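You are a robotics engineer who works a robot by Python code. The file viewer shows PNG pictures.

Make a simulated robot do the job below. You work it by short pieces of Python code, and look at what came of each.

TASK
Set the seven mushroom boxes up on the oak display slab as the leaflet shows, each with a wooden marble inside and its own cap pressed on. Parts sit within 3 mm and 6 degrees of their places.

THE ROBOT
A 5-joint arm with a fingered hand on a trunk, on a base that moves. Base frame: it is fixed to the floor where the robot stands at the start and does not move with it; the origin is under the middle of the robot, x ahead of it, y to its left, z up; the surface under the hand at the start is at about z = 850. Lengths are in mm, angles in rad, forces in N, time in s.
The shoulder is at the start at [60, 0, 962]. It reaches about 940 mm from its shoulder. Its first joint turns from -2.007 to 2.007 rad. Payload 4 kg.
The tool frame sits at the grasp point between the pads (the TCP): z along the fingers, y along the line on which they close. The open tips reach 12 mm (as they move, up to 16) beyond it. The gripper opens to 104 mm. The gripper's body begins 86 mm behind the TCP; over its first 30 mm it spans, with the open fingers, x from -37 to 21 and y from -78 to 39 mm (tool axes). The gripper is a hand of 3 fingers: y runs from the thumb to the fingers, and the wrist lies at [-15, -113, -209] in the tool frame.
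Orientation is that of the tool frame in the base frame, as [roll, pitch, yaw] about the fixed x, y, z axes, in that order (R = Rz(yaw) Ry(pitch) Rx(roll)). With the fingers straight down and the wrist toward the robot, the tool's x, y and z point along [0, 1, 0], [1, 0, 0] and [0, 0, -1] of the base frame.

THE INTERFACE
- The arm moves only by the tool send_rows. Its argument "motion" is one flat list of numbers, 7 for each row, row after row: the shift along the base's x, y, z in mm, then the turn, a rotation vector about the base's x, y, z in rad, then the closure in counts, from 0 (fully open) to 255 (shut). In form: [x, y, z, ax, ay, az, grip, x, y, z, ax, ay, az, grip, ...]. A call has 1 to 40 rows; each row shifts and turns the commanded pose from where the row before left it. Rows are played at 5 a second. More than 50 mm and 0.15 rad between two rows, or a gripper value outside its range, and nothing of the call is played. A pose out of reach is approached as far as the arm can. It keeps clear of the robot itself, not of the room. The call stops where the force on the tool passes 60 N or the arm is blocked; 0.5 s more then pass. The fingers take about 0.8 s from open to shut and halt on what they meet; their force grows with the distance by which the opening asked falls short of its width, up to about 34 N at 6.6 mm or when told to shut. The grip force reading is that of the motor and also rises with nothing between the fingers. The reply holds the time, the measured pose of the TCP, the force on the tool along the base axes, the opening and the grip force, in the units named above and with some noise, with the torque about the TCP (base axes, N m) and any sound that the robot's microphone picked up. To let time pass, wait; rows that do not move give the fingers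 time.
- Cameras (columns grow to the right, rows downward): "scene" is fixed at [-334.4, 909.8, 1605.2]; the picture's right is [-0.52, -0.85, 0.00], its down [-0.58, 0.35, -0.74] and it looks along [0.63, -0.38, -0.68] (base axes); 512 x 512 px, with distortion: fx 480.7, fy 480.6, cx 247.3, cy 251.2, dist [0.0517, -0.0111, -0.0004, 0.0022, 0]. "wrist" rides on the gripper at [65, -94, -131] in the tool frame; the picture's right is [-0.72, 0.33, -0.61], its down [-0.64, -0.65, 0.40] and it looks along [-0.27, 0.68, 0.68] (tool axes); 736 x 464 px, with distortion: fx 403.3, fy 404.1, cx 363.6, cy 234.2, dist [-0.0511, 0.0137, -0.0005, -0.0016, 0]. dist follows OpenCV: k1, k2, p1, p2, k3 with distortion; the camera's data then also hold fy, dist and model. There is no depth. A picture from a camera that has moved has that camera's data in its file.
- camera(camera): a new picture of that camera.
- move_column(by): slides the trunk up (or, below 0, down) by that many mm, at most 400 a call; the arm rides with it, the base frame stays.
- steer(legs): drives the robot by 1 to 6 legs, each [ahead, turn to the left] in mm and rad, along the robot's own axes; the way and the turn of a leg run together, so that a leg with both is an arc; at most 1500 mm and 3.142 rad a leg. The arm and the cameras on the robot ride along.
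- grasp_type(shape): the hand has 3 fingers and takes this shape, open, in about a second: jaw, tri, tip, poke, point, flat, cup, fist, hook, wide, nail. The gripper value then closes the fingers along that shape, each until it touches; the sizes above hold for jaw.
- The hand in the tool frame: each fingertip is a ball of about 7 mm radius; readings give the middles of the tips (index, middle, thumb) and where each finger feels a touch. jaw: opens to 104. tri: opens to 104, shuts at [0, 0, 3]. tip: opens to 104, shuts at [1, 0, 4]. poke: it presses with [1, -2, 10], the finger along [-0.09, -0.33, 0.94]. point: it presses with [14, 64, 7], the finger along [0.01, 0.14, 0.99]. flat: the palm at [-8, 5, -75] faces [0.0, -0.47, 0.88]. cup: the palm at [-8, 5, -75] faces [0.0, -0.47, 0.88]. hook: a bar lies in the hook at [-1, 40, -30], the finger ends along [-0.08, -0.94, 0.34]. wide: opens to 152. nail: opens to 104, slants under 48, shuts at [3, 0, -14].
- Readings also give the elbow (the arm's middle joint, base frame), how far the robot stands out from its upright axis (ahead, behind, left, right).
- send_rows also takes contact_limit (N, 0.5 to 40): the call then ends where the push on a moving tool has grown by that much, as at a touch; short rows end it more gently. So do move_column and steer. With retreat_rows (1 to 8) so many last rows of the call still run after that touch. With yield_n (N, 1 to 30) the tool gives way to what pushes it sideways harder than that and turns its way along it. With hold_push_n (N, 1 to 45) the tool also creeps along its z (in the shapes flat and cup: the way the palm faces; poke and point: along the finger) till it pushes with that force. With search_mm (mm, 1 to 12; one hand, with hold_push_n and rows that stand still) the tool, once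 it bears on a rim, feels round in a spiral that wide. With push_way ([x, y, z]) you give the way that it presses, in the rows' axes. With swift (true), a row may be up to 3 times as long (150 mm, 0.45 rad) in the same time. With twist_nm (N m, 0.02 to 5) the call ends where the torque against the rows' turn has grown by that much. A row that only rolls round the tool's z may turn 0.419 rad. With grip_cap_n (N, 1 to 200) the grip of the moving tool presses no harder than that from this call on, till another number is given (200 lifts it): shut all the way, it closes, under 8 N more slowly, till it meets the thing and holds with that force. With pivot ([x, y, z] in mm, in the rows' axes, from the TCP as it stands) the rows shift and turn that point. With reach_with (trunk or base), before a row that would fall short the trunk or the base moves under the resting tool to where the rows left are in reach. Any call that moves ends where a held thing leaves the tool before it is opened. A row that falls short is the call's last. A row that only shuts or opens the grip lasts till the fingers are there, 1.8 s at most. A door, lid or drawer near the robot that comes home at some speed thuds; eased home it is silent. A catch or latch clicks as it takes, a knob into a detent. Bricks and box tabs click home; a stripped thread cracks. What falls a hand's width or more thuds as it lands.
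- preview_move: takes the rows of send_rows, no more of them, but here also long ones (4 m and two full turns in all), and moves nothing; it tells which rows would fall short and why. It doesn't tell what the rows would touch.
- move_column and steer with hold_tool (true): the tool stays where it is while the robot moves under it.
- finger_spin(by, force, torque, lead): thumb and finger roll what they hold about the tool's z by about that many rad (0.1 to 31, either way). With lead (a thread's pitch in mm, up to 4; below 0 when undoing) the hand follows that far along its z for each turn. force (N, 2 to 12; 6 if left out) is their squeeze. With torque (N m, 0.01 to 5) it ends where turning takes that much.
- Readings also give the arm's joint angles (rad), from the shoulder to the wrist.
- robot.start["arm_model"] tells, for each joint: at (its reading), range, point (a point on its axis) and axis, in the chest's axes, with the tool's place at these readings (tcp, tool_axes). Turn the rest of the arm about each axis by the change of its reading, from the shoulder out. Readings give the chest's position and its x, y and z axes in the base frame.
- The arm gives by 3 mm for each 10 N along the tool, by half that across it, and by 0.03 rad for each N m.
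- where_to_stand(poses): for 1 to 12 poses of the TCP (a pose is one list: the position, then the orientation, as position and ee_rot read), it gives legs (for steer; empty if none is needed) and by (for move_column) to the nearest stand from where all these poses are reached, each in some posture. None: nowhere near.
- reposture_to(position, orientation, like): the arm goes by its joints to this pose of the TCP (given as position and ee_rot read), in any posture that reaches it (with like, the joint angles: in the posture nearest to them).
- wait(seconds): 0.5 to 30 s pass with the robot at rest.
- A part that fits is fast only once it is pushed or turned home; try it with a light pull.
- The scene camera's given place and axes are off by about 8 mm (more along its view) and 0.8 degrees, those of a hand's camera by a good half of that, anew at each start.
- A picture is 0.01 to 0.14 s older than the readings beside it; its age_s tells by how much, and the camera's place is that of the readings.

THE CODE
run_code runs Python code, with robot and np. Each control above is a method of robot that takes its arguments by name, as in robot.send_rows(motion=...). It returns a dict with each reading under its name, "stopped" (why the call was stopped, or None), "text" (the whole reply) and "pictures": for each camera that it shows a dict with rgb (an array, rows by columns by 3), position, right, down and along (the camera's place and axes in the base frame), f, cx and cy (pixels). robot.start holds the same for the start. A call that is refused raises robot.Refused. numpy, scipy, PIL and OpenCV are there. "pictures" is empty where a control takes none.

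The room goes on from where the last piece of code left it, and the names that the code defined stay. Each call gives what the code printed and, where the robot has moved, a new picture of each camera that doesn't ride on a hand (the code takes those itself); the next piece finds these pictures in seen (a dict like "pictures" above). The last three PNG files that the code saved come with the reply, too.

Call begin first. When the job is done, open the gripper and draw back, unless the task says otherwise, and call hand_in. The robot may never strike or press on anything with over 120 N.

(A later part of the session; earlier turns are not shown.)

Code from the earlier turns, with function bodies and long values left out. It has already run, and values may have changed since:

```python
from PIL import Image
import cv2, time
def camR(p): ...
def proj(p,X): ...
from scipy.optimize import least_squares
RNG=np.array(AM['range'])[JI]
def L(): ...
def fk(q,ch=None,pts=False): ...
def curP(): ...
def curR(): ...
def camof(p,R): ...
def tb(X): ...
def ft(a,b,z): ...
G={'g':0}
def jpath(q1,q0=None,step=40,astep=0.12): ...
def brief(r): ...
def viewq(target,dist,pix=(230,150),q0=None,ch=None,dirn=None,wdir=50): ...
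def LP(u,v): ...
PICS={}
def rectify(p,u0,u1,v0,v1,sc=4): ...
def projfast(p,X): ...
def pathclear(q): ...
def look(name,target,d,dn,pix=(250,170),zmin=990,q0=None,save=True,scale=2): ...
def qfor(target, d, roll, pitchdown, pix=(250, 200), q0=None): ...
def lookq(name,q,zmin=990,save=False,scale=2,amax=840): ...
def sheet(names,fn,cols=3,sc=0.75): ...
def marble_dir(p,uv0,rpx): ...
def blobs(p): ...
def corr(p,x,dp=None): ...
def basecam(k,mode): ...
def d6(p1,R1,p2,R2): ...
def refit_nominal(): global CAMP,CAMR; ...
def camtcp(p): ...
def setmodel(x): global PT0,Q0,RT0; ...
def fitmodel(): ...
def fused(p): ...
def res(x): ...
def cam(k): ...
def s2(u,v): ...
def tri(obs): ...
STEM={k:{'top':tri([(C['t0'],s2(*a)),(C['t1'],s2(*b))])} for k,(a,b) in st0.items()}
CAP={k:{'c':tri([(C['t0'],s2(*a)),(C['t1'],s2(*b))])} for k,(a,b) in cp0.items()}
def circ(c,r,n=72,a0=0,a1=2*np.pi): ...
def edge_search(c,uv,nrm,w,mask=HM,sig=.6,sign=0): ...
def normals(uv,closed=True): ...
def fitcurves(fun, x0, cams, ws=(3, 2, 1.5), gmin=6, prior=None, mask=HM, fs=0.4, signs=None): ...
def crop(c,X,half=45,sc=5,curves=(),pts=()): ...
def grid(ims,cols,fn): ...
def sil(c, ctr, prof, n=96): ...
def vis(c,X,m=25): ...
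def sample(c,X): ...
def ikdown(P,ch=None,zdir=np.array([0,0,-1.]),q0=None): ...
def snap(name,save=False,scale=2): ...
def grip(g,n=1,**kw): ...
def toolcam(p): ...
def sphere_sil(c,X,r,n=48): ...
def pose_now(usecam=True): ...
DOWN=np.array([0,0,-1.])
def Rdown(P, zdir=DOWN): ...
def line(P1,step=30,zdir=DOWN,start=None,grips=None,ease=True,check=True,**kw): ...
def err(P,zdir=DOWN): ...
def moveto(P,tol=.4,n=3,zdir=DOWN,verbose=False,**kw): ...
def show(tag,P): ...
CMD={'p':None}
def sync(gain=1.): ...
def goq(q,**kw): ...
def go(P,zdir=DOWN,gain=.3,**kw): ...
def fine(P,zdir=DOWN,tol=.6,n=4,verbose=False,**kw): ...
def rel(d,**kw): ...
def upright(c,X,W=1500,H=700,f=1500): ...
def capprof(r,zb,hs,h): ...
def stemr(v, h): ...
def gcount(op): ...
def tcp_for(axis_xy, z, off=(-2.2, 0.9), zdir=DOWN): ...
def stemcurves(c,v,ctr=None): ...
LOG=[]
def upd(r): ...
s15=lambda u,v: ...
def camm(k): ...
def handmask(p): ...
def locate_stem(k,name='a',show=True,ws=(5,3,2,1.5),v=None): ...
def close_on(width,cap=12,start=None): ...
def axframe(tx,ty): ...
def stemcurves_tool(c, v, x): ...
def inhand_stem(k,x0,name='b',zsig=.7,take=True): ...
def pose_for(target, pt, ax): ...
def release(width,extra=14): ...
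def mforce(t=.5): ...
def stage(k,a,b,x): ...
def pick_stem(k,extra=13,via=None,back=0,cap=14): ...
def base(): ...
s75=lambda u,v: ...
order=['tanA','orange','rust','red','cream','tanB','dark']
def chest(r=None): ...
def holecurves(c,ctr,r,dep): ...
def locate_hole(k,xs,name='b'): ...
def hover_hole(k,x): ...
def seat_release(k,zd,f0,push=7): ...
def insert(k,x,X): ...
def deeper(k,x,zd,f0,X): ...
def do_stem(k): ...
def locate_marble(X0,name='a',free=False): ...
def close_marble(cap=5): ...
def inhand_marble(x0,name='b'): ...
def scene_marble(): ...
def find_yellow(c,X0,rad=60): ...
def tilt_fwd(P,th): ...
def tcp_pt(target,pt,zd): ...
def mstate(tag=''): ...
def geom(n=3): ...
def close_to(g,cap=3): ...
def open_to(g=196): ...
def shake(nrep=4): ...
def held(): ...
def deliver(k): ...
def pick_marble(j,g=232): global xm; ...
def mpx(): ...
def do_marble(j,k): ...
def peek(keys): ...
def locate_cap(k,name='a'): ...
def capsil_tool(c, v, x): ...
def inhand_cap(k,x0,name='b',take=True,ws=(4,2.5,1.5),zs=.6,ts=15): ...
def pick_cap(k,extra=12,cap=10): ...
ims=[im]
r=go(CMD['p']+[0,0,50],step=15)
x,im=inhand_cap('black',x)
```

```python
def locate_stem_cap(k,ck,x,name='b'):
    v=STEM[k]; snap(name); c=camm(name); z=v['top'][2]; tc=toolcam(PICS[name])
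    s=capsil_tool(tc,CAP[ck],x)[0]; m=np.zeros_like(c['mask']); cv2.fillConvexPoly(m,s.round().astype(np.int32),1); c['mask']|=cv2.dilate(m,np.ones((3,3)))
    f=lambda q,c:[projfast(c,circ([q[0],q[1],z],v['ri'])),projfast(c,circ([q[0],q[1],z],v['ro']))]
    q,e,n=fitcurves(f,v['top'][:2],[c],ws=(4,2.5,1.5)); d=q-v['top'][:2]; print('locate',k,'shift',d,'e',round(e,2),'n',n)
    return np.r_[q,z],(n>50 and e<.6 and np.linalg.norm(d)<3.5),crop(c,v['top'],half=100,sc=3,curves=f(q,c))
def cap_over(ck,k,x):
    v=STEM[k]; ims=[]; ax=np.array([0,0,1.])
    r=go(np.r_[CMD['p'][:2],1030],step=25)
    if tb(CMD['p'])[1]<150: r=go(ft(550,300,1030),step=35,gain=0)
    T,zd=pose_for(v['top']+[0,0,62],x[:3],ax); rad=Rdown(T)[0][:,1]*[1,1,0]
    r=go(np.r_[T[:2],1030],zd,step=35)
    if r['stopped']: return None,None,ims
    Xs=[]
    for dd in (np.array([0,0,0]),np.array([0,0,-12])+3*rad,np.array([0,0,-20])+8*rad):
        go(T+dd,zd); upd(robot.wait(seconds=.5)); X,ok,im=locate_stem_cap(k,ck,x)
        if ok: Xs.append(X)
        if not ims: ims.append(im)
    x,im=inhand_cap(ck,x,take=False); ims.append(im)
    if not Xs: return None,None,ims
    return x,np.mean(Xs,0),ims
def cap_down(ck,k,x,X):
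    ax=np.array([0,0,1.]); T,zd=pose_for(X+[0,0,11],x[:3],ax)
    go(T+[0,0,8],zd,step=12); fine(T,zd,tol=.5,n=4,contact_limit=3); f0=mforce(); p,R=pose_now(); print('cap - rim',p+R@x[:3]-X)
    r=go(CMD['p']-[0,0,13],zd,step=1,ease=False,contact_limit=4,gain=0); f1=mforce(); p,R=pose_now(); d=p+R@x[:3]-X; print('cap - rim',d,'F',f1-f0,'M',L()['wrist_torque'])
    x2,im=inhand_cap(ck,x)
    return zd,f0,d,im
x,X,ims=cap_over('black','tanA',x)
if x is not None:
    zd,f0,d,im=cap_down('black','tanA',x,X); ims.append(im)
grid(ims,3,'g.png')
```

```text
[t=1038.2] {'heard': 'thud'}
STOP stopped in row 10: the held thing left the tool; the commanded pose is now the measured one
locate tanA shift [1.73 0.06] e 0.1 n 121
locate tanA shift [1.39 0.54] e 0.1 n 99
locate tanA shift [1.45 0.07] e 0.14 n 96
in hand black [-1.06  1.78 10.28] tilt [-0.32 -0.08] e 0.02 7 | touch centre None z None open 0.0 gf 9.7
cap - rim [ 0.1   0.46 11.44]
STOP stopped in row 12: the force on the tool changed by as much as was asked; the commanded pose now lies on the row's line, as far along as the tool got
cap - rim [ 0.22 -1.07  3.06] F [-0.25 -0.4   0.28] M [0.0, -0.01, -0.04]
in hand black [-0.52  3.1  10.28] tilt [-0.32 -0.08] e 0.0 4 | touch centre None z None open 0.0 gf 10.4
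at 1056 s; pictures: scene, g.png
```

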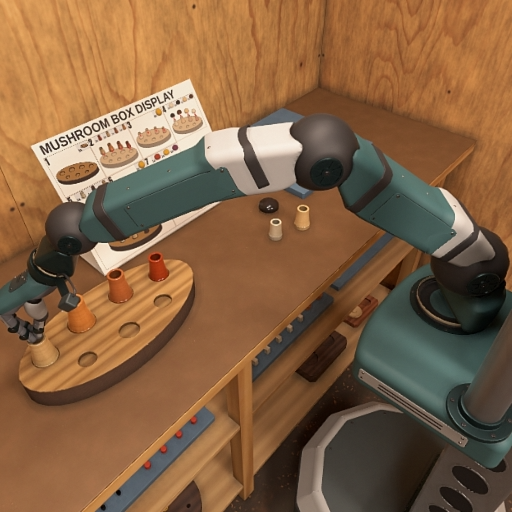

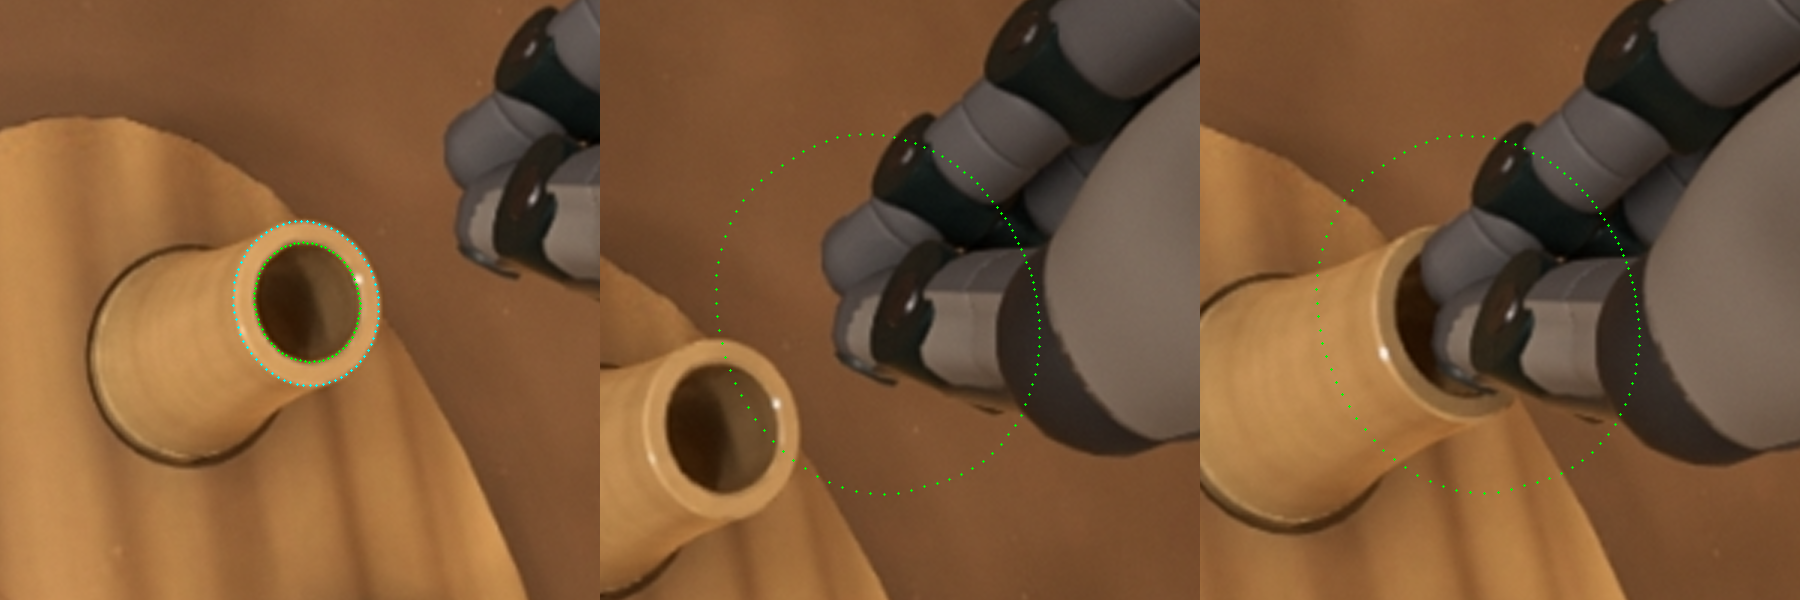

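```python
class Lost(Exception): pass
_go=go
def go(P,zdir=DOWN,gain=.3,**kw):
    r=_go(P,zdir,gain,**kw)
    if r['stopped'] and ('left the tool' in r['stopped'] or 'contact_limit' not in kw and 'hold_push_n' not in kw): raise Lost(r['stopped'])
    return r
go(np.r_[CMD['p'][:2],1040],step=20); grip(0,grip_cap_n=10)
for e in LOG:
    if 1023<e['t']<1040: print(e['t'],e['opening'],e['grip_force'],e['fingertips'],e.get('touch'))
Xc=ft(555,225,862)
go(ft(480,350,1060),step=40)
qq=np.array([.2,.1,1.8,.7])
lookq('y0',qfor(Xc,300,0,1.0,(240,210),q0=qq),zmin=935)
lookq('y1',qfor(Xc,300,-1.5,1.15,(240,210),q0=qq),zmin=935)
lookq('y2',qfor(Xc,290,-1.3,.6,(260,200),q0=qq),zmin=935)
lookq('y3',qfor(Xc,310,0.9,.9,(260,170),q0=qq),zmin=935)
sheet(['y0','y1','y2','y3'],'sheet.png',cols=2,sc=1)
```

```text
1023.4 64.2 0.1 [[6.0, 38.3, 4.0], [-11.5, 39.1, 4.6], [0.2, -39.9, 3.6]] [None, [-7.2, 38.2, 11.6], None]
1023.9 64.7 0.1 [[6.0, 38.3, 4.0], [-10.5, 40.5, 3.2], [0.2, -39.9, 3.6]] [None, [-5.5, 40.0, 12.4], None]
1025.9 45.5 9.8 [[5.8, 30.6, 3.7], [-10.7, 32.2, 3.5], [0.1, -28.7, 3.1]] [[3.6, 26.5, 3.7], [-9.2, 27.1, 4.6], [-0.1, -23.4, 4.1]]
1027.0 45.2 10.1 [[5.8, 30.6, 3.7], [-10.7, 32.2, 3.5], [0.1, -28.7, 3.1]] [[3.4, 27.4, 4.4], [-9.4, 26.7, 3.7], [-0.1, -23.0, 5.4]]
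1029.0 45.0 9.9 [[5.8, 30.6, 3.7], [-10.7, 32.2, 3.5], [0.1, -28.7, 3.1]] [[4.0, 27.1, 4.0], [-8.0, 26.8, 4.1], [-0.4, -23.7, 5.4]]
1030.6 45.0 10.1 [[5.8, 30.6, 3.7], [-10.7, 32.2, 3.5], [0.1, -28.7, 3.1]] [[4.4, 26.6, 3.6], [-9.3, 27.1, 3.9], [-1.2, -22.8, 4.3]]
1032.1 45.0 10.1 [[5.8, 30.6, 3.7], [-10.7, 32.2, 3.5], [0.1, -28.7, 3.1]] [[4.3, 27.7, 3.9], [-8.4, 26.6, 3.8], [-1.3, -23.1, 5.7]]
1034.1 45.0 10.4 [[5.8, 30.6, 3.7], [-10.7, 32.2, 3.5], [0.1, -28.7, 3.1]] [[3.1, 27.3, 4.4], [-8.5, 26.2, 3.5], [-1.0, -23.3, 5.0]]
1035.8 45.6 10.5 [[5.8, 30.6, 3.7], [-10.7, 32.2, 3.5], [0.0, -28.3, 2.6]] [[3.3, 26.5, 4.1], [-8.9, 26.6, 3.3], [-0.1, -22.9, 5.2]]
1038.2 24.2 0.1 [[6.4, 19.6, 4.0], [-11.1, 22.9, 4.4], [0.3, -17.9, 3.4]] None
y0 [ 0.34 -0.05  2.31  0.31  0.  ] (181, 963, 560, 140)
y1 [ 0.12  0.16  1.93  0.63 -1.5 ] (132, 962, 600, 138)
y2 [ 0.18 -0.09  2.52 -0.19 -1.3 ] (131, 959, 601, 156)
y3 [ 0.29 -0.15  2.52  0.22  0.9 ] (170, 931, 547, 155)
skip
at 1075 s; pictures: scene, sheet.png
```

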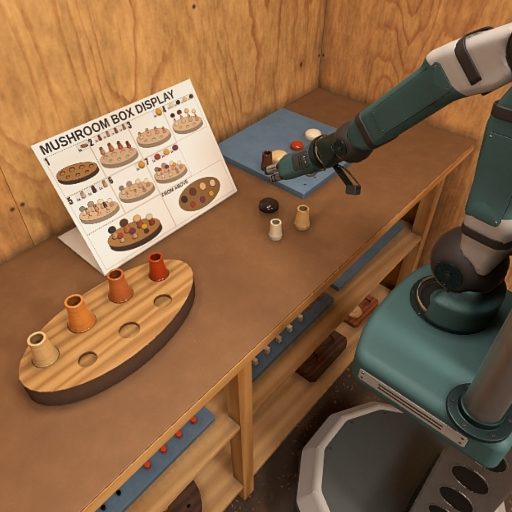

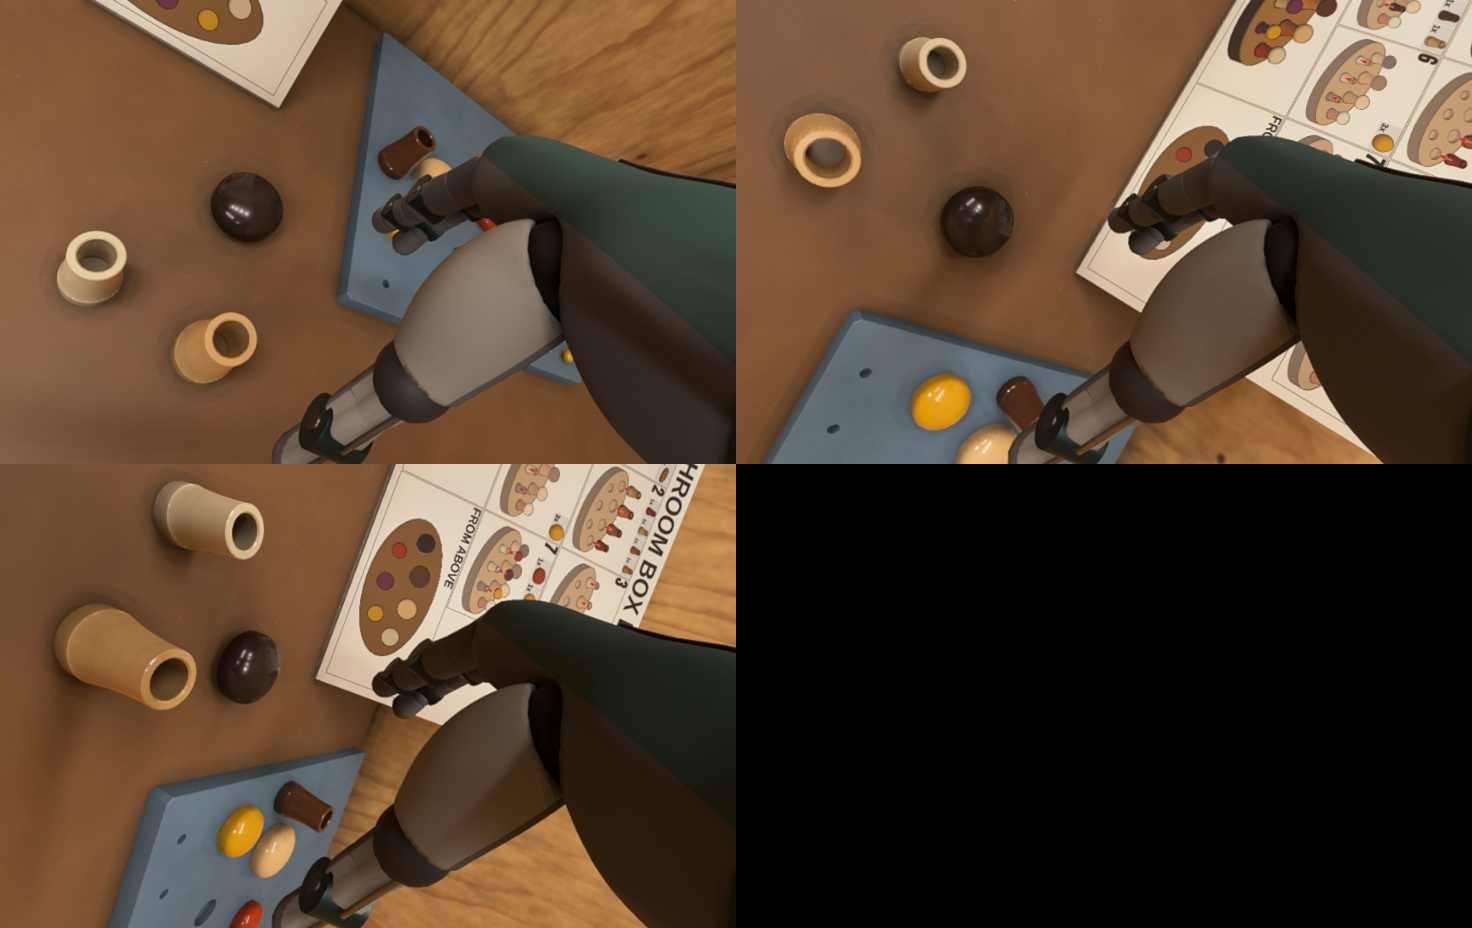

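```python
CY={k:cam(k) for k in ('y0','y1','y2')}
X=tri([(CY['y0'],(247,207)),(CY['y1'],(977-736,222)),(CY['y2'],(249,667-464))]); print(X,tb(X))
def capsil_world(c,v,x):
    M=axframe(x[3],x[4]); cc=dict(c); Cm=M.T@camR(c); cc.update(position=M.T@(c['position']-x[:3]),right=Cm[:,0],down=Cm[:,1],along=Cm[:,2])
    return [sil(cc,[0,0],capprof(v['r'],0,v['hs'],v['h']))]
v=CAP['black']
f=lambda x,c:capsil_world(c,v,x)
xb,e,n=fitcurves(f,np.r_[X-[0,0,7],0,0],list(CY.values()),ws=(6,4,2.5,1.5),gmin=4); print(xb,e,n,tb(xb[:3]))
ims=[crop(c,X,half=60,sc=5,curves=f(xb,c)) for c in CY.values()]
Xs=tri([(CY['y0'],(231,340)),(CY['y1'],(827-736,160)),(CY['y2'],(169,678-464))]); STEM['tanB']['top']=Xs
for k in ('tanB','cream'):
    v=STEM[k]; f=lambda x,c:[projfast(c,circ(x[:3],v['ri'])),projfast(c,circ(x[:3],v['ro']))]
    x_,e,n=fitcurves(f,v['top'],list(CY.values()),ws=(4,2.5,1.5)); print(k,x_,x_-v['top'],tb(x_),e,n,x_[2]-v['H']); v['top']=x_
grid(ims,3,'g.png')
```

```text
[470.82 373.76 861.28] [559.15 220.73 861.28]
[471.95 373.78 856.23  -6.38  -6.01] 0.23730030947360928 277 [560.24 220.42 856.23]
tanB [371.95 341.4  903.84] [-0.44  0.27  1.22] [455.14 218.51 903.84] 0.2772986903784671 364 851.3020910009909
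cream [373.6  418.46 894.52] [-0.94  0.16 -1.01] [479.13 291.76 894.52] 0.2531662643924583 367 850.1941221294514
at 1075 s; pictures: g.png
```

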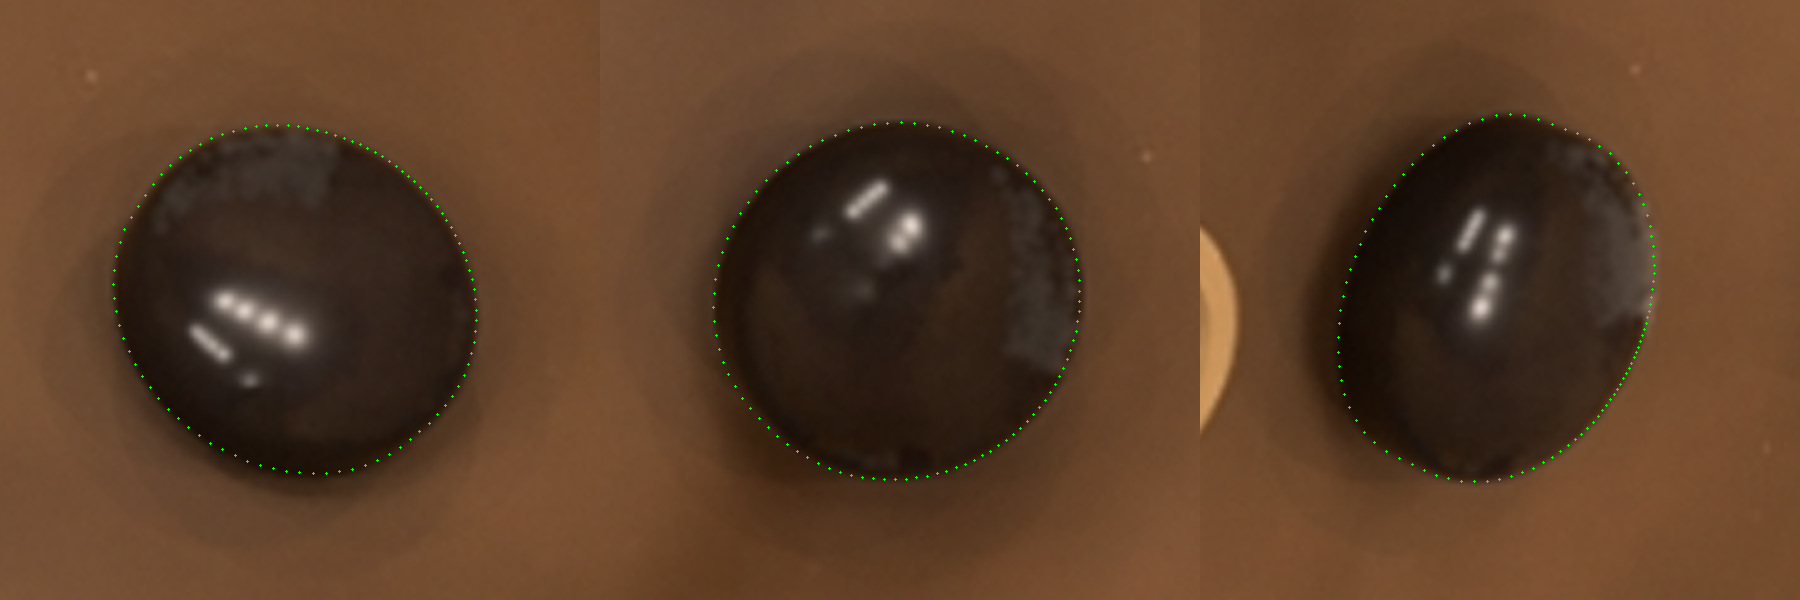

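```python
CAP['black']['c']=np.r_[xb[:2],856.3]
def close_lim(width,under=5,cap=5):
    g1=gcount(width-under); n=max(3,int(abs(g1-G['g'])/6)); gs=list(np.linspace(G['g'],g1,n+1)[1:])+[g1]*3
    r=upd(robot.send_rows(motion=sum([[0,0,0,0,0,0,float(g)] for g in gs],[]),grip_cap_n=cap)); G['g']=g1
    print('closed: open',r['opening'],'gf',r['grip_force'],'F',r['wrist_force'],'tips',r['fingertips'],r.get('touch')); return r
def grasp_low(k,cap=5,under=5,approach=True):
    # the cap stands on its plug: tips at the middle of the skirt
    v=CAP[k]; ims=[]
    xc=np.array([-2.6,1.2,7.0]); T=tcp_pt(v['c'],xc,DOWN); rad=Rdown(T)[0][:,1]*[1,1,0]
    if approach:
        grip(gcount(2*v['r']+14),2,grip_cap_n=cap)
        go(np.r_[(T-10*rad)[:2],990],step=40); go(T-8*rad+[0,0,45])
    X,ok,im=locate_cap(k); ims.append(im)
    if not ok: return None,ims
    T=tcp_pt(X,xc,DOWN)
    if approach: fine(T+[0,0,28],tol=.9,n=1)
    r=fine(T+[0,0,3],tol=.7,n=2,contact_limit=3,step=5)
    if r['stopped']: return None,ims
    r=go(T,step=1,ease=False,contact_limit=2,gain=0); upd(robot.wait(seconds=.5)); p,R=pose_now(); x0=np.r_[R.T@(X-p),0,0]; print('cap in tool',x0[:3],L().get('touch'))
    close_lim(2*v['r'],under,cap); x,im=inhand_cap(k,x0); ims.append(im)
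    go(CMD['p']+[0,0,4],step=2,gain=0); upd(robot.wait(seconds=2)); x,im=inhand_cap(k,x); ims.append(im)
    return x,ims
def shake_cap(k,x,n=2):
    g=float(G['g']); ims=[]
    for i in range(n):
        r=upd(robot.send_rows(motion=[0,0,4,0,0,0,g, 0,8,4,0,0,-.0,g, 0,-8,-4,0,0,0,g, 0,0,-4,0,0,0,g]*5))
        if r['stopped']: raise Lost(r['stopped'])
        x,im=inhand_cap(k,x); ims.append(im); print('    ',L()['t'],L()['fingertips'])
    return x,ims
goq(ikdown(ft(520,220,1040))[0]); sync()
x,ims=grasp_low('black')
if x is not None:
    x,i2=shake_cap('black',x,8); ims+=i2[1::3]
grid(ims,3,'g.png')
```

```text
cap black shift [ 0.19 -0.77] e 0.28 n 82
cap in tool [-2.21  1.74  7.69] None
closed: open 47.8 gf 0.9 F [-0.3, -0.1, -0.2] tips [[5.4, 31.6, 4.7], [-10.6, 32.0, 3.7], [1.1, -31.3, 3.2]] [[3.9, 25.5, 2.1], None, [1.3, -24.3, 1.8]]
in hand black [-1.84  1.88  7.5 ] tilt [-0.7   0.22] e 0.09 39 | touch centre None z None open 47.8 gf 0.9
in hand black [-1.15  0.98  7.48] tilt [1.17 7.26] e 0.09 40 | touch centre None z None open 47.9 gf 0.7
in hand black [-0.49  0.64  7.45] tilt [ 1.71 15.58] e 0.09 43 | touch centre [-3.07  1.28] z [4.4 3.4 3.1] open 46.1 gf 2.1
     1098.9 [[5.4, 31.6, 4.7], [-10.6, 32.0, 3.7], [1.3, -31.2, 2.3]]
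in hand black [-0.19  0.25  7.47] tilt [ 2.53 17.  ] e 0.06 45 | touch centre None z None open 47.1 gf 0.9
     1103.3 [[5.4, 31.6, 4.7], [-10.6, 32.0, 3.7], [1.3, -31.2, 2.3]]
in hand black [ 0.25 -0.1   7.62] tilt [ 3.17 21.99] e 0.07 49 | touch centre None z None open 47.4 gf 0.8
     1107.8 [[5.4, 31.6, 4.7], [-11.0, 33.1, 3.9], [1.3, -31.2, 2.3]]
in hand black [0.12 0.01 7.64] tilt [ 3.27 21.55] e 0.07 49 | touch centre None z None open 47.4 gf 0.6
     1112.1 [[5.4, 31.6, 4.7], [-11.0, 33.1, 3.9], [1.3, -31.2, 2.3]]
in hand black [0.03 0.08 7.42] tilt [ 2.96 19.87] e 0.09 47 | touch centre None z None open 47.4 gf 0.9
     1116.7 [[5.4, 31.6, 4.7], [-11.0, 33.1, 3.9], [1.3, -31.2, 2.3]]
in hand black [0.   0.12 7.43] tilt [ 3.11 19.87] e 0.07 47 | touch centre None z None open 47.3 gf 0.8
     1121.2 [[5.4, 31.6, 4.7], [-11.0, 33.1, 3.9], [1.3, -31.2, 2.3]]
in hand black [-0.12  0.07  7.56] tilt [ 3.34 20.2 ] e 0.09 48 | touch centre None z None open 47.3 gf 0.8
     1125.5 [[5.4, 31.6, 4.7], [-11.0, 33.1, 3.9], [1.3, -31.2, 2.3]]
in hand black [-0.11  0.05  7.64] tilt [ 3.47 20.95] e 0.1 48 | touch centre None z None open 47.3 gf 0.9
     1130.0 [[5.4, 31.6, 4.7], [-11.0, 33.1, 3.9], [1.3, -31.2, 2.3]]
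at 1130 s; pictures: scene, g.png
```

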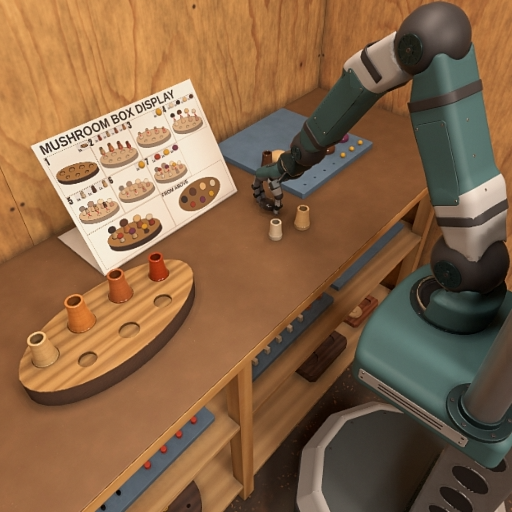

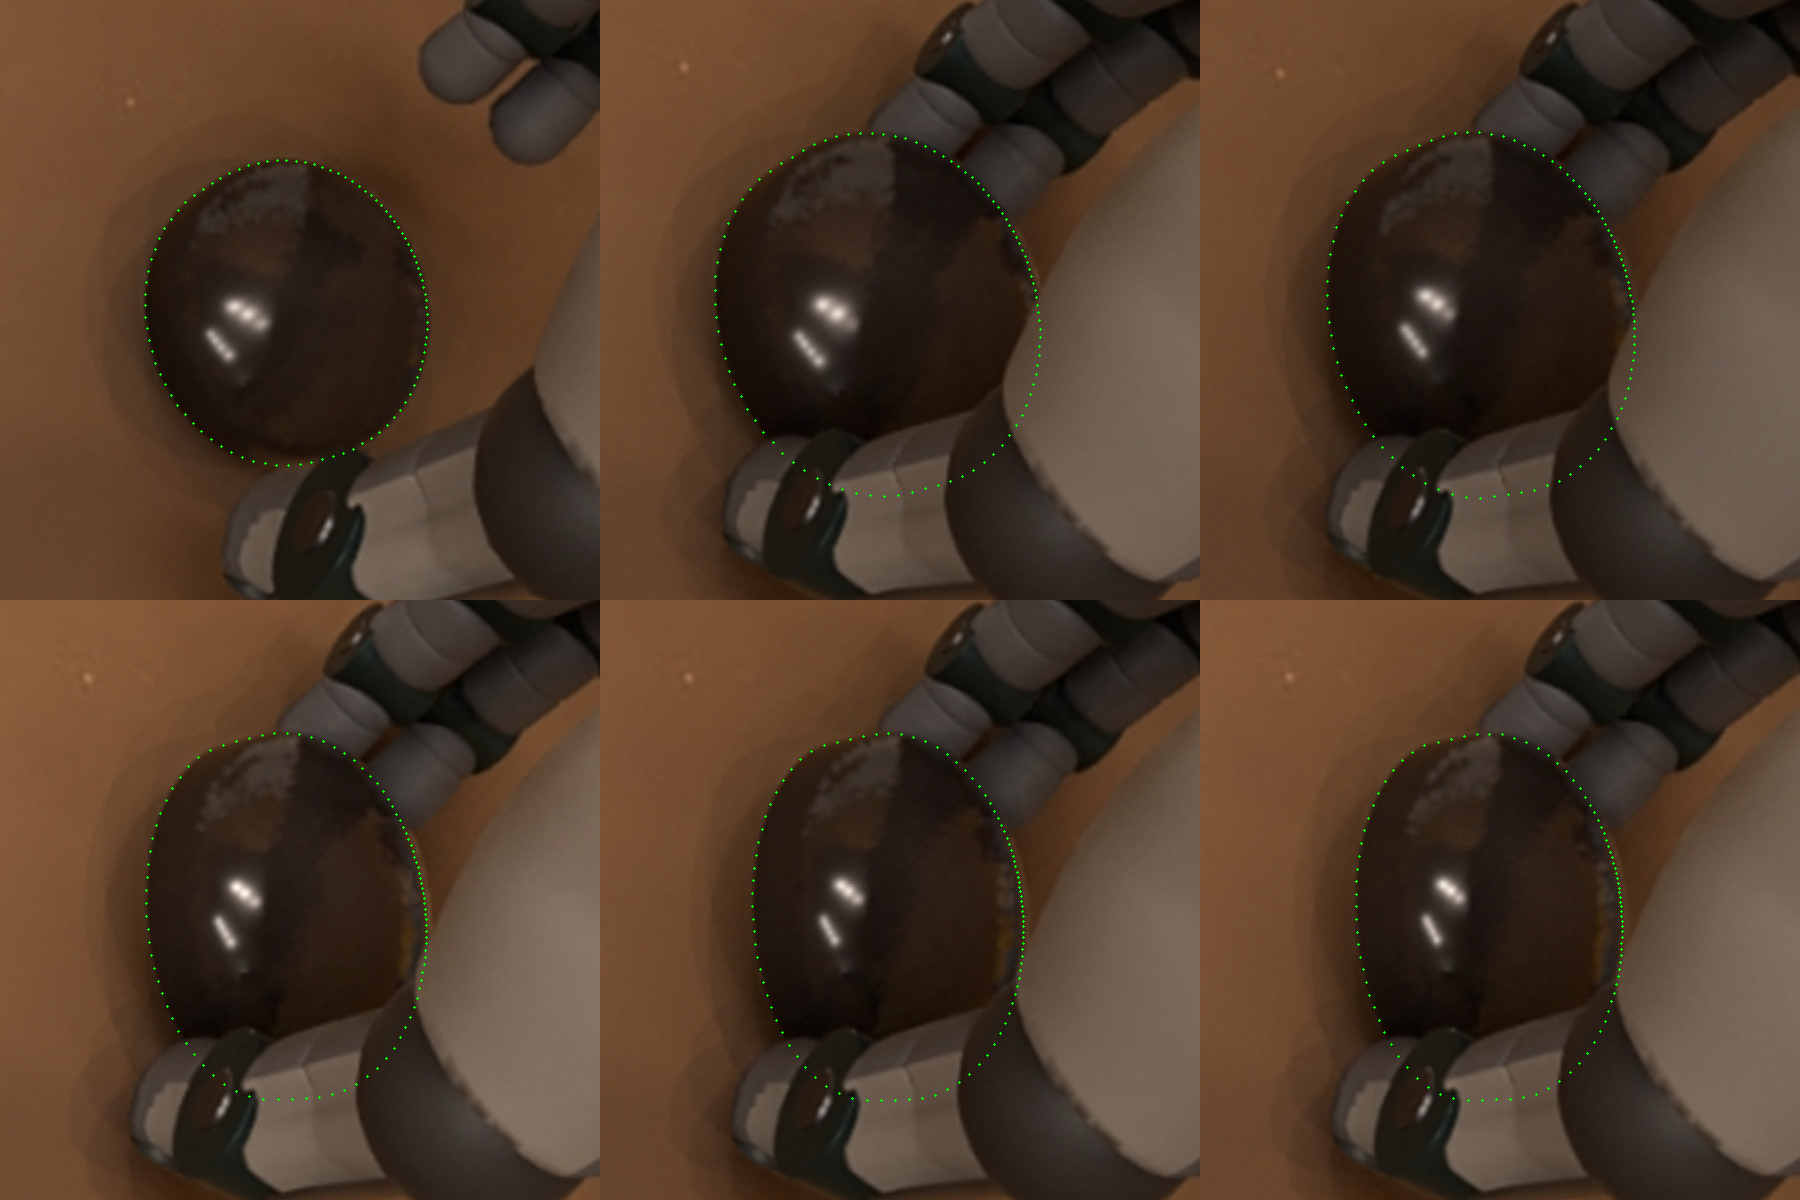

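```python
def open_lim(width,extra=14):
    g1=gcount(width+extra); gs=np.linspace(min(G['g'],gcount(width-8)),g1,8)[1:]
    r=upd(robot.send_rows(motion=sum([[0,0,0,0,0,0,float(g)] for g in gs],[])+[0,0,0,0,0,0,g1])); G['g']=g1; return r
r=go(CMD['p']-[0,0,5],step=1,ease=False,contact_limit=1.5,gain=0); x,im=inhand_cap('black',x,ws=(6,4,2.5,1.5),ts=100); ims=[im]; print(pose_now()[0])
open_lim(2*CAP['black']['r']); upd(robot.wait(seconds=1)); go(CMD['p']+[0,0,30],step=10)
X,ok,im=locate_cap('black'); ims.append(im); CAP['black']['c']=X
grid(ims,3,'g.png')
```

```text
in hand black [-1.33  2.02  7.59] tilt [-0.67  0.95] e 0.07 31 | touch centre None z None open 47.3 gf 1.1
[470.67 375.06 862.47]
cap black shift [-0.77  0.62] e 0.19 n 74
at 1136 s; pictures: scene, g.png
```

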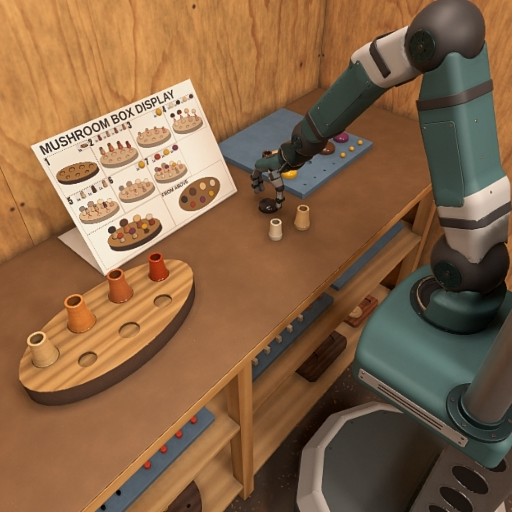

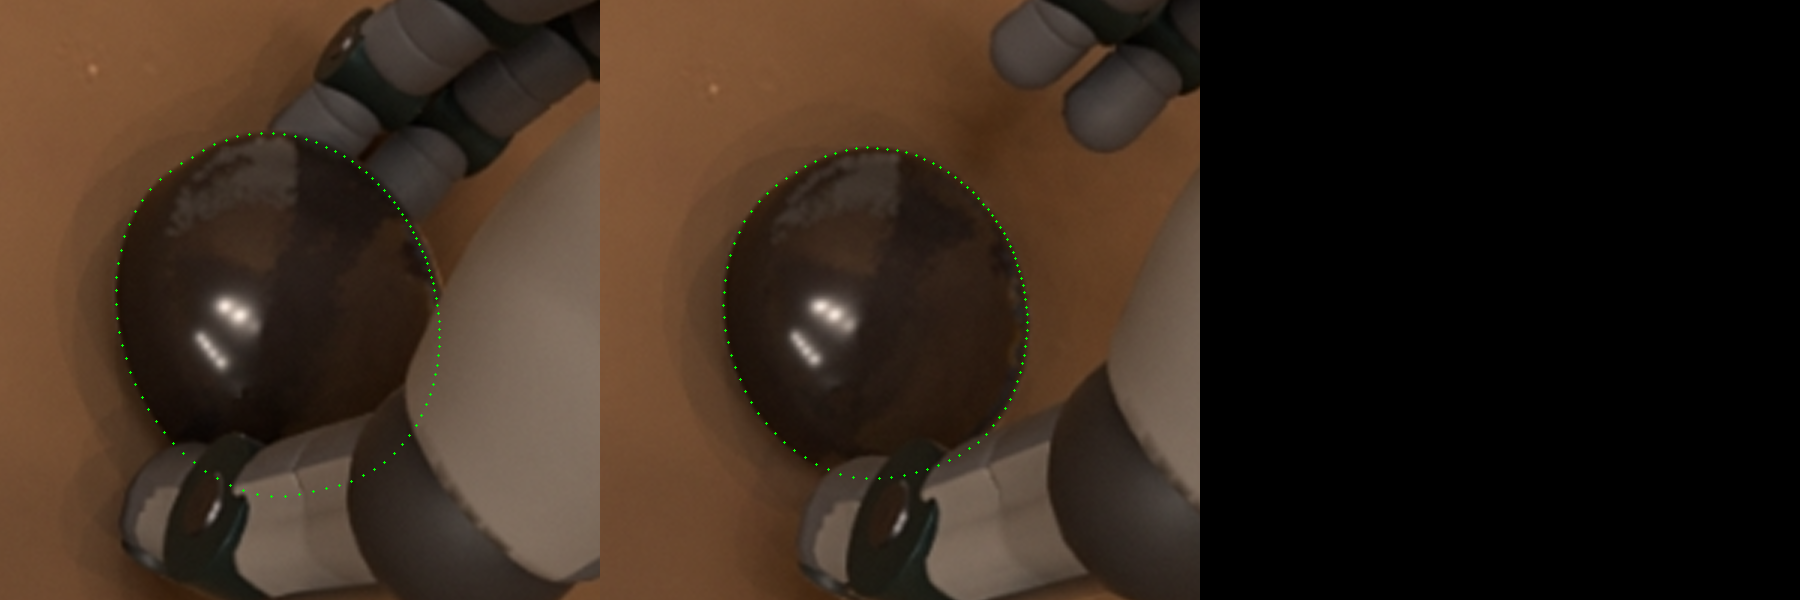

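```python
x,ims=grasp_low('black',cap=6,under=10,approach=False)
if x is not None:
    x,i2=shake_cap('black',x,8); ims+=i2[1::3]
grid(ims,3,'g.png')
```

```text
cap black shift [-0.01 -0.  ] e 0.2 n 74
cap in tool [-2.5   1.25  6.85] None
closed: open 47.2 gf 5.8 F [-0.5, 0.2, 0.1] tips [[5.8, 31.6, 4.8], [-10.9, 31.9, 2.7], [0.2, -29.1, 1.6]] [[3.7, 26.6, 3.1], [-9.0, 26.7, 2.2], [-0.4, -22.5, 2.5]]
in hand black [-3.12  3.15  6.82] tilt [-0.02  0.82] e 0.09 35 | touch centre [-4.21  2.16] z [3.1 2.2 2.5] open 47.2 gf 5.8
in hand black [-3.11  3.14  6.79] tilt [-0.04  0.91] e 0.07 35 | touch centre [-2.89  2.11] z [3.3 1.5 1.9] open 47.2 gf 5.8
in hand black [-2.77  2.23  6.74] tilt [-0.18  1.27] e 0.08 36 | touch centre [-4.56  1.72] z [4.2 3.4 2.2] open 45.8 gf 5.7
     1151.3 [[5.8, 31.6, 4.8], [-10.9, 31.9, 2.7], [0.1, -28.6, 2.8]]
in hand black [-2.67  2.83  6.75] tilt [-0.17  1.51] e 0.06 38 | touch centre [-0.26  1.7 ] z [3.8 3.1 2.1] open 45.8 gf 6.3
     1155.7 [[5.8, 31.6, 4.8], [-10.7, 32.1, 3.9], [0.1, -28.6, 2.8]]
in hand black [-2.67  2.82  6.73] tilt [-0.18  1.62] e 0.08 38 | touch centre [-0.83  2.23] z [4.7 2.5 1.7] open 45.8 gf 6.3
     1160.1 [[5.8, 31.6, 4.8], [-10.7, 32.1, 3.9], [0.1, -28.6, 2.8]]
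in hand black [-2.68  2.8   6.7 ] tilt [-0.14  1.67] e 0.07 37 | touch centre [3.2  2.57] z [3.9 3.1 1.8] open 45.8 gf 5.8
     1164.4 [[5.8, 31.6, 4.8], [-10.7, 32.1, 3.9], [0.1, -28.6, 2.8]]
in hand black [-2.66  2.79  6.66] tilt [-0.14  1.71] e 0.07 38 | touch centre [-2.59  2.63] z [4.  3.  1.7] open 45.8 gf 5.7
     1168.9 [[5.8, 31.6, 4.8], [-10.7, 32.1, 3.9], [0.1, -28.6, 2.8]]
in hand black [-2.67  2.76  6.64] tilt [-0.1   1.74] e 0.07 37 | touch centre [2.64 2.46] z [3.1 2.5 2.3] open 45.8 gf 6.4
     1173.3 [[5.8, 31.6, 4.8], [-10.7, 32.1, 3.9], [0.1, -28.6, 2.8]]
in hand black [-2.81  2.3   6.6 ] tilt [-0.23  2.08] e 0.07 36 | touch centre [-4.08  1.34] z [3.7 2.5 2.6] open 46.4 gf 6.0
     1177.7 [[5.8, 31.6, 4.8], [-10.7, 32.1, 3.9], [0.1, -28.6, 2.8]]
in hand black [-3.06  2.52  6.54] tilt [-0.21  1.56] e 0.09 35 | touch centre [-4.77  1.65] z [4.4 3.3 2.5] open 46.1 gf 6.2
     1182.2 [[5.8, 31.6, 4.8], [-10.7, 32.1, 3.9], [0.1, -28.6, 2.8]]
at 1182 s; pictures: scene, g.png
```

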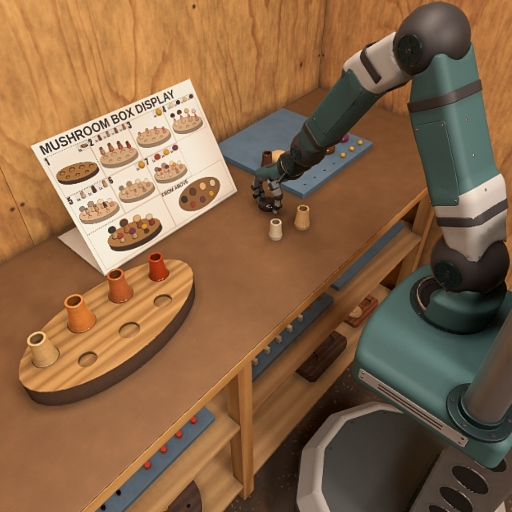

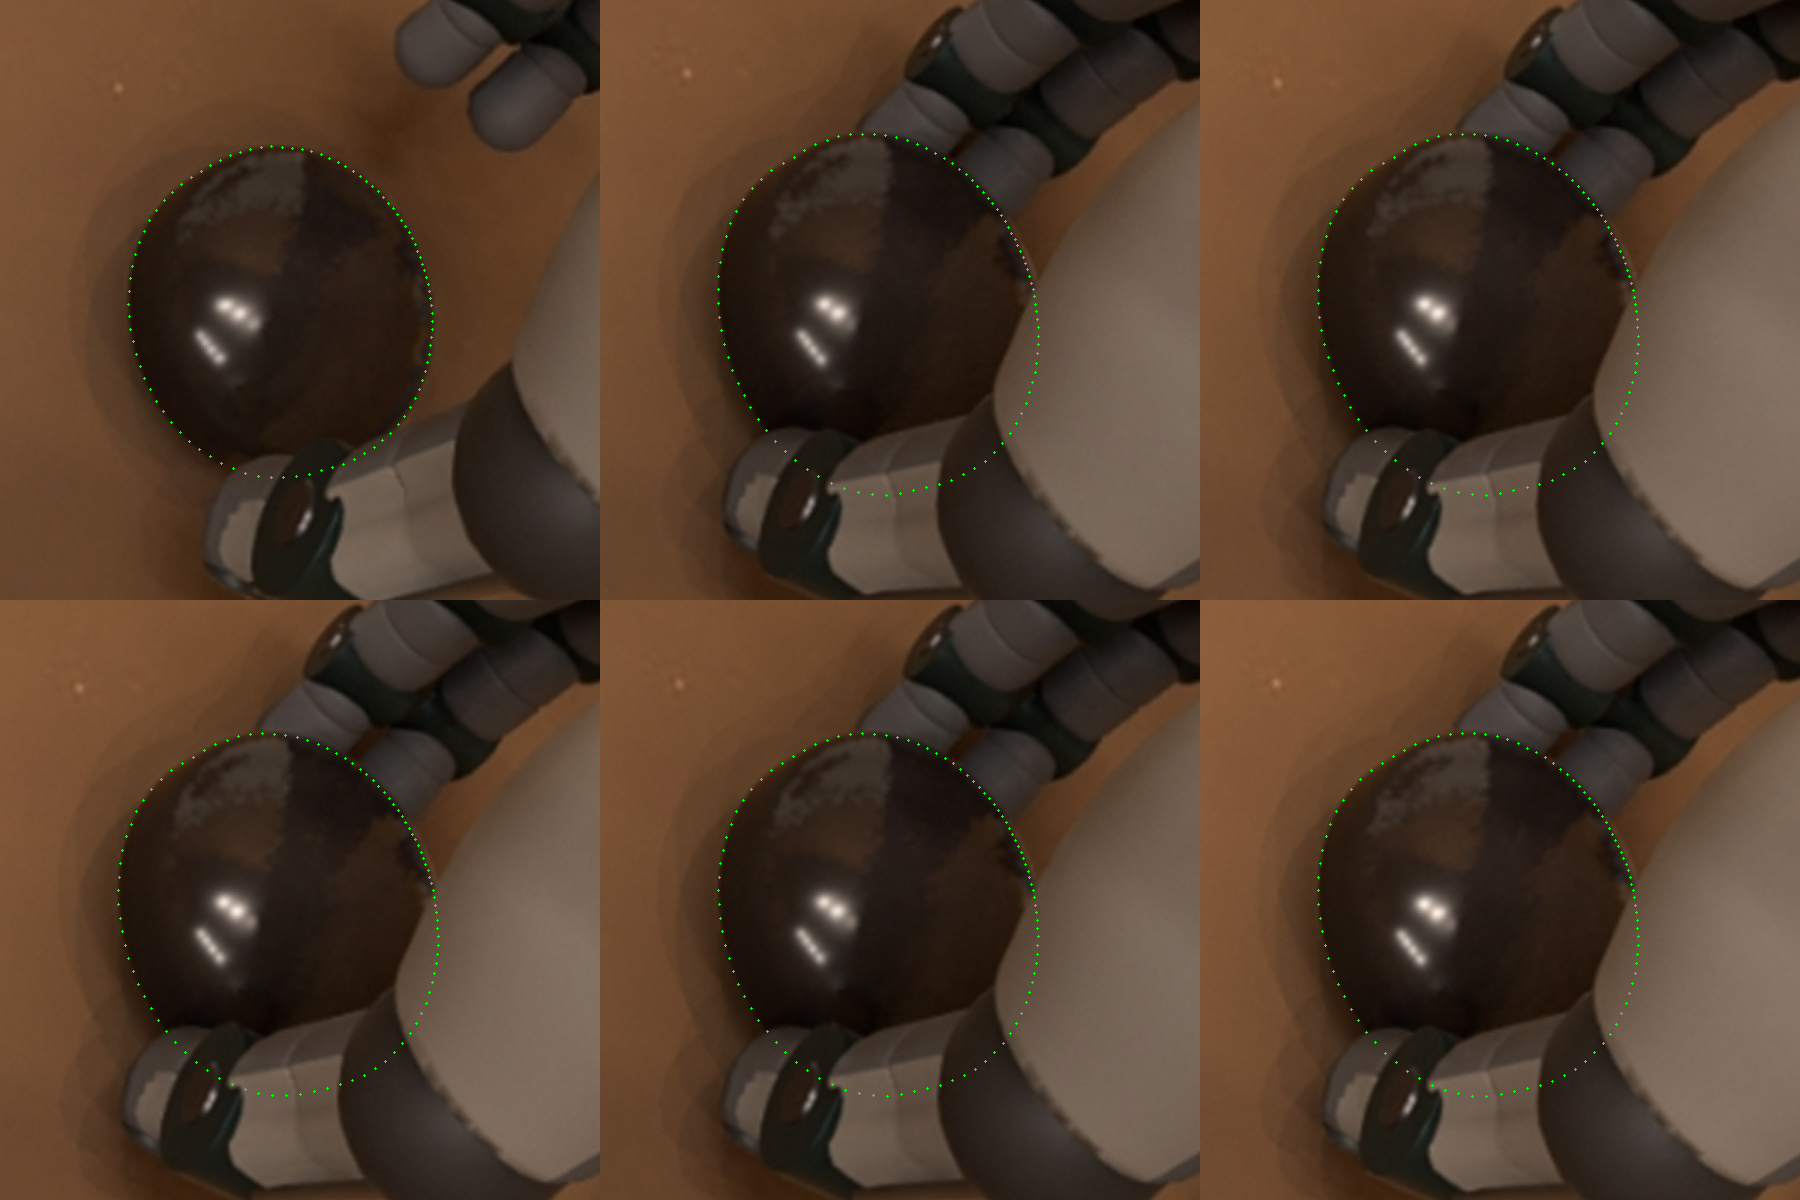

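```python
def cap_over(ck,k,x):
    v=STEM[k]; ims=[]
    t=tb(CMD['p'])
    if t[1]<170:
        go(np.r_[CMD['p'][:2],925],step=12); go(ft(560,100,925),step=18,gain=0) if t[1]<90 else None; go(ft(560,200,925),step=18,gain=0)
    else: go(np.r_[CMD['p'][:2],900],step=12)
    go(ft(560,430,915),step=18,gain=0); x,im=inhand_cap(ck,x)
    ax=axframe(*x[3:]*.7)[:,2]
    T,zd=pose_for(v['top']+[0,0,58],x[:3],ax); rad=Rdown(T)[0][:,1]*[1,1,0]
    go(ft(545,470,1005),zd,step=15,gain=0)
    go(np.r_[T[:2],max(T[2],1005)],zd,step=18)
    Xs=[]
    for dd in (np.array([0,0,0]),np.array([0,0,-10])+5*rad):
        go(T+dd,zd,step=12); upd(robot.wait(seconds=.5)); X,ok,im=locate_stem_cap(k,ck,x)
        if ok: Xs.append(X)
        if not ims: ims.append(im)
    x,im=inhand_cap(ck,x,take=False); ims.append(im)
    if not Xs or not held(): return None,None,ims
    return x,np.mean(Xs,0),ims
def cap_down(ck,k,x,X):
    ax=axframe(*x[3:]*.7)[:,2]; T,zd=pose_for(X+[0,0,10],x[:3],ax)
    go(T+[0,0,8],zd,step=12); x,im=inhand_cap(ck,x); T,zd=pose_for(X+[0,0,10],x[:3],ax)
    fine(T,zd,tol=.5,n=4,contact_limit=3); f0=mforce(); p,R=pose_now(); print('cap - rim',p+R@x[:3]-X)
    r=go(CMD['p']-[0,0,13],zd,step=1,ease=False,contact_limit=3,gain=0); f1=mforce(); p,R=pose_now(); d=p+R@x[:3]-X; print('cap - rim',d,'F',f1-f0,'M',L()['wrist_torque'])
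    x2,im=inhand_cap(ck,x)
    return x,zd,f0,d,im
x,X,ims=cap_over('black','tanA',x)
if x is not None:
    x,zd,f0,d,im=cap_down('black','tanA',x,X); ims.append(im)
grid(ims,3,'g.png')
```

```text
in hand black [-3.15  2.7   6.53] tilt [-0.09  1.11] e 0.08 35 | touch centre [-3.57  1.38] z [3.9 3.1 2.6] open 46.1 gf 5.7
locate tanA shift [1.64 0.3 ] e 0.15 n 115
locate tanA shift [1.72 0.57] e 0.2 n 80
in hand black [-3.7   2.48  6.48] tilt [-0.1   1.06] e 0.06 36 | touch centre [-5.01  1.97] z [4.5 3.2 1.6] open 45.3 gf 6.3
in hand black [-3.46  2.53  6.27] tilt [-0.58  1.15] e 0.1 35 | touch centre [-4.4   2.19] z [4.1 2.4 2.4] open 45.3 gf 6.3
cap - rim [ 1.08 -1.02  9.9 ]
STOP stopped in row 12: the force on the tool changed by as much as was asked; the commanded pose now lies on the row's line, as far along as the tool got
cap - rim [-0.16 -0.46  1.43] F [-0.34  0.03  1.36] M [0.02, 0.01, -0.03]
in hand black [-3.69  2.32  4.92] tilt [-0.69  0.72] e 0.06 34 | touch centre [-3.54  1.25] z [4.2 1.7 1.6] open 46.5 gf 6.1
at 1211 s; pictures: scene, g.png
```

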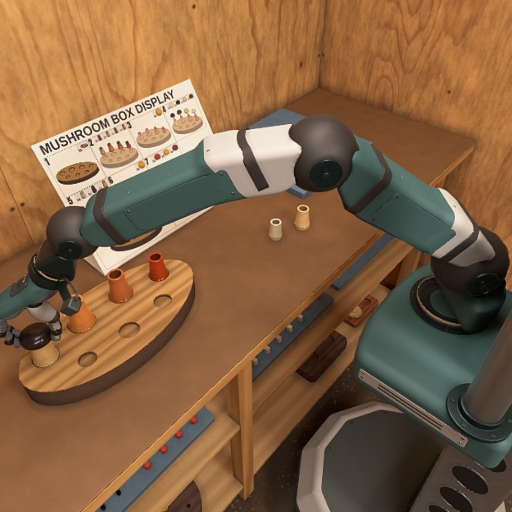

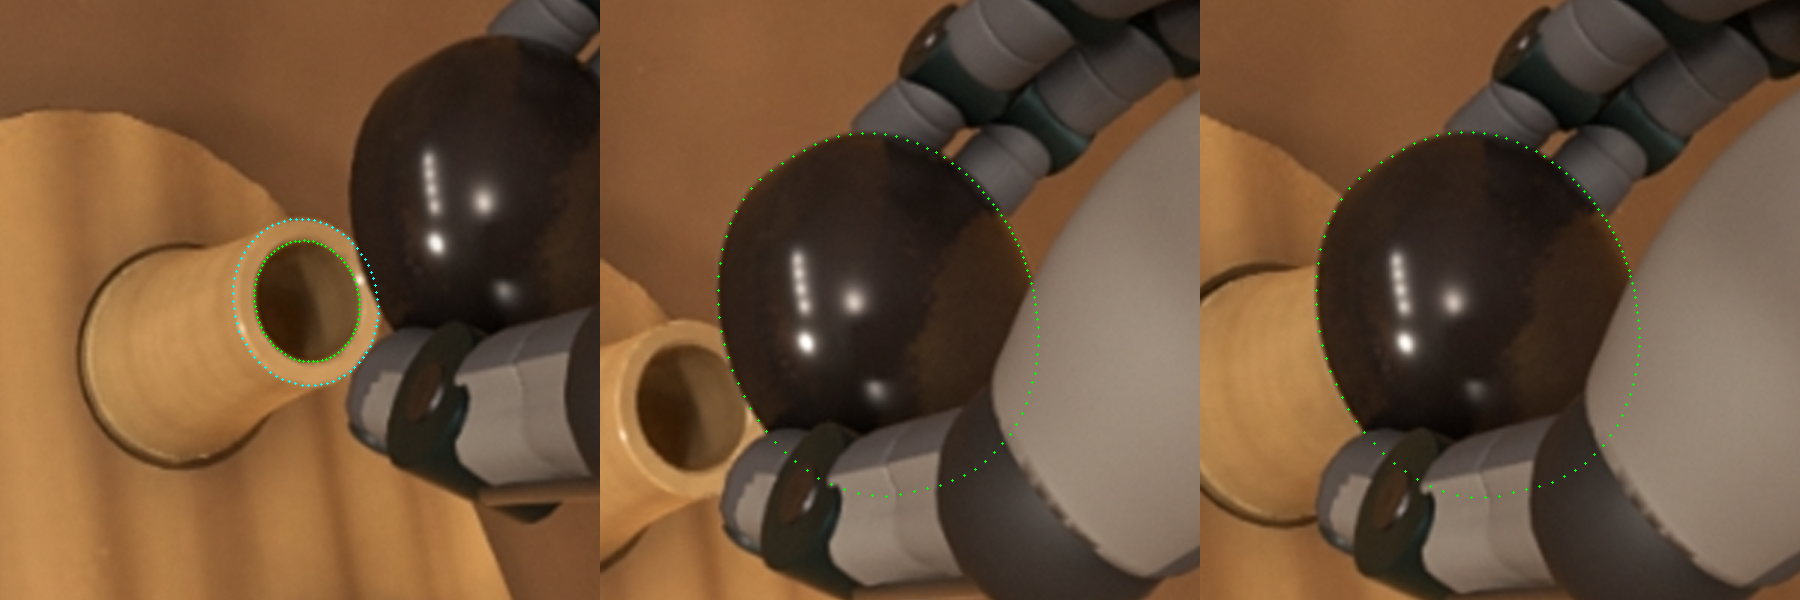

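```python
r=go(CMD['p']-[0,0,3],zd,step=.75,ease=False,contact_limit=6,gain=0); f1=mforce(); x2,im=inhand_cap('black',x,zs=2); p,R=pose_now(); print('cap - rim',p+R@x2[:3]-X,'F',f1-f0); ims=[im]
go(CMD['p']+[0,0,.8],zd,gain=0)
open_lim(2*CAP['black']['r']); go(CMD['p']+[0,0,40],zd,step=10); go(np.r_[CMD['p'][:2],1030]); grip(0)
def sideview(name,tg,roll=-1.3,pd=.35,d=290,zmin=985):
    qq=ikdown(tg+[0,0,60])[0]
    return lookq(name,qfor(tg,d,roll,pd,(280,200),q0=np.array([qq[0],.4,1.8,-.3])),zmin=zmin)
tg=STEM['tanA']['top']
sideview('z0',tg,zmin=975)
if 'z0' in PICS: Image.fromarray(upright(cam('z0'),tg,W=1200,H=600,f=2000)).save('g2.png')
grid(ims,1,'g.png')
```

```text
in hand black [-3.53  2.37  3.49] tilt [-0.59  0.77] e 0.05 33 | touch centre [-3.89  1.58] z [3.8 1.7 1.8] open 45.4 gf 5.8
cap - rim [-0.37 -0.92  2.13] F [-0.7  -0.48  3.54]
   [t=1215.6] {'heard': 'snap'}
z0 [-0.82  0.29  2.11 -0.48 -1.3 ] (350, 995, 616, 612)
at 1228 s; pictures: scene, g2.png, g.png
```

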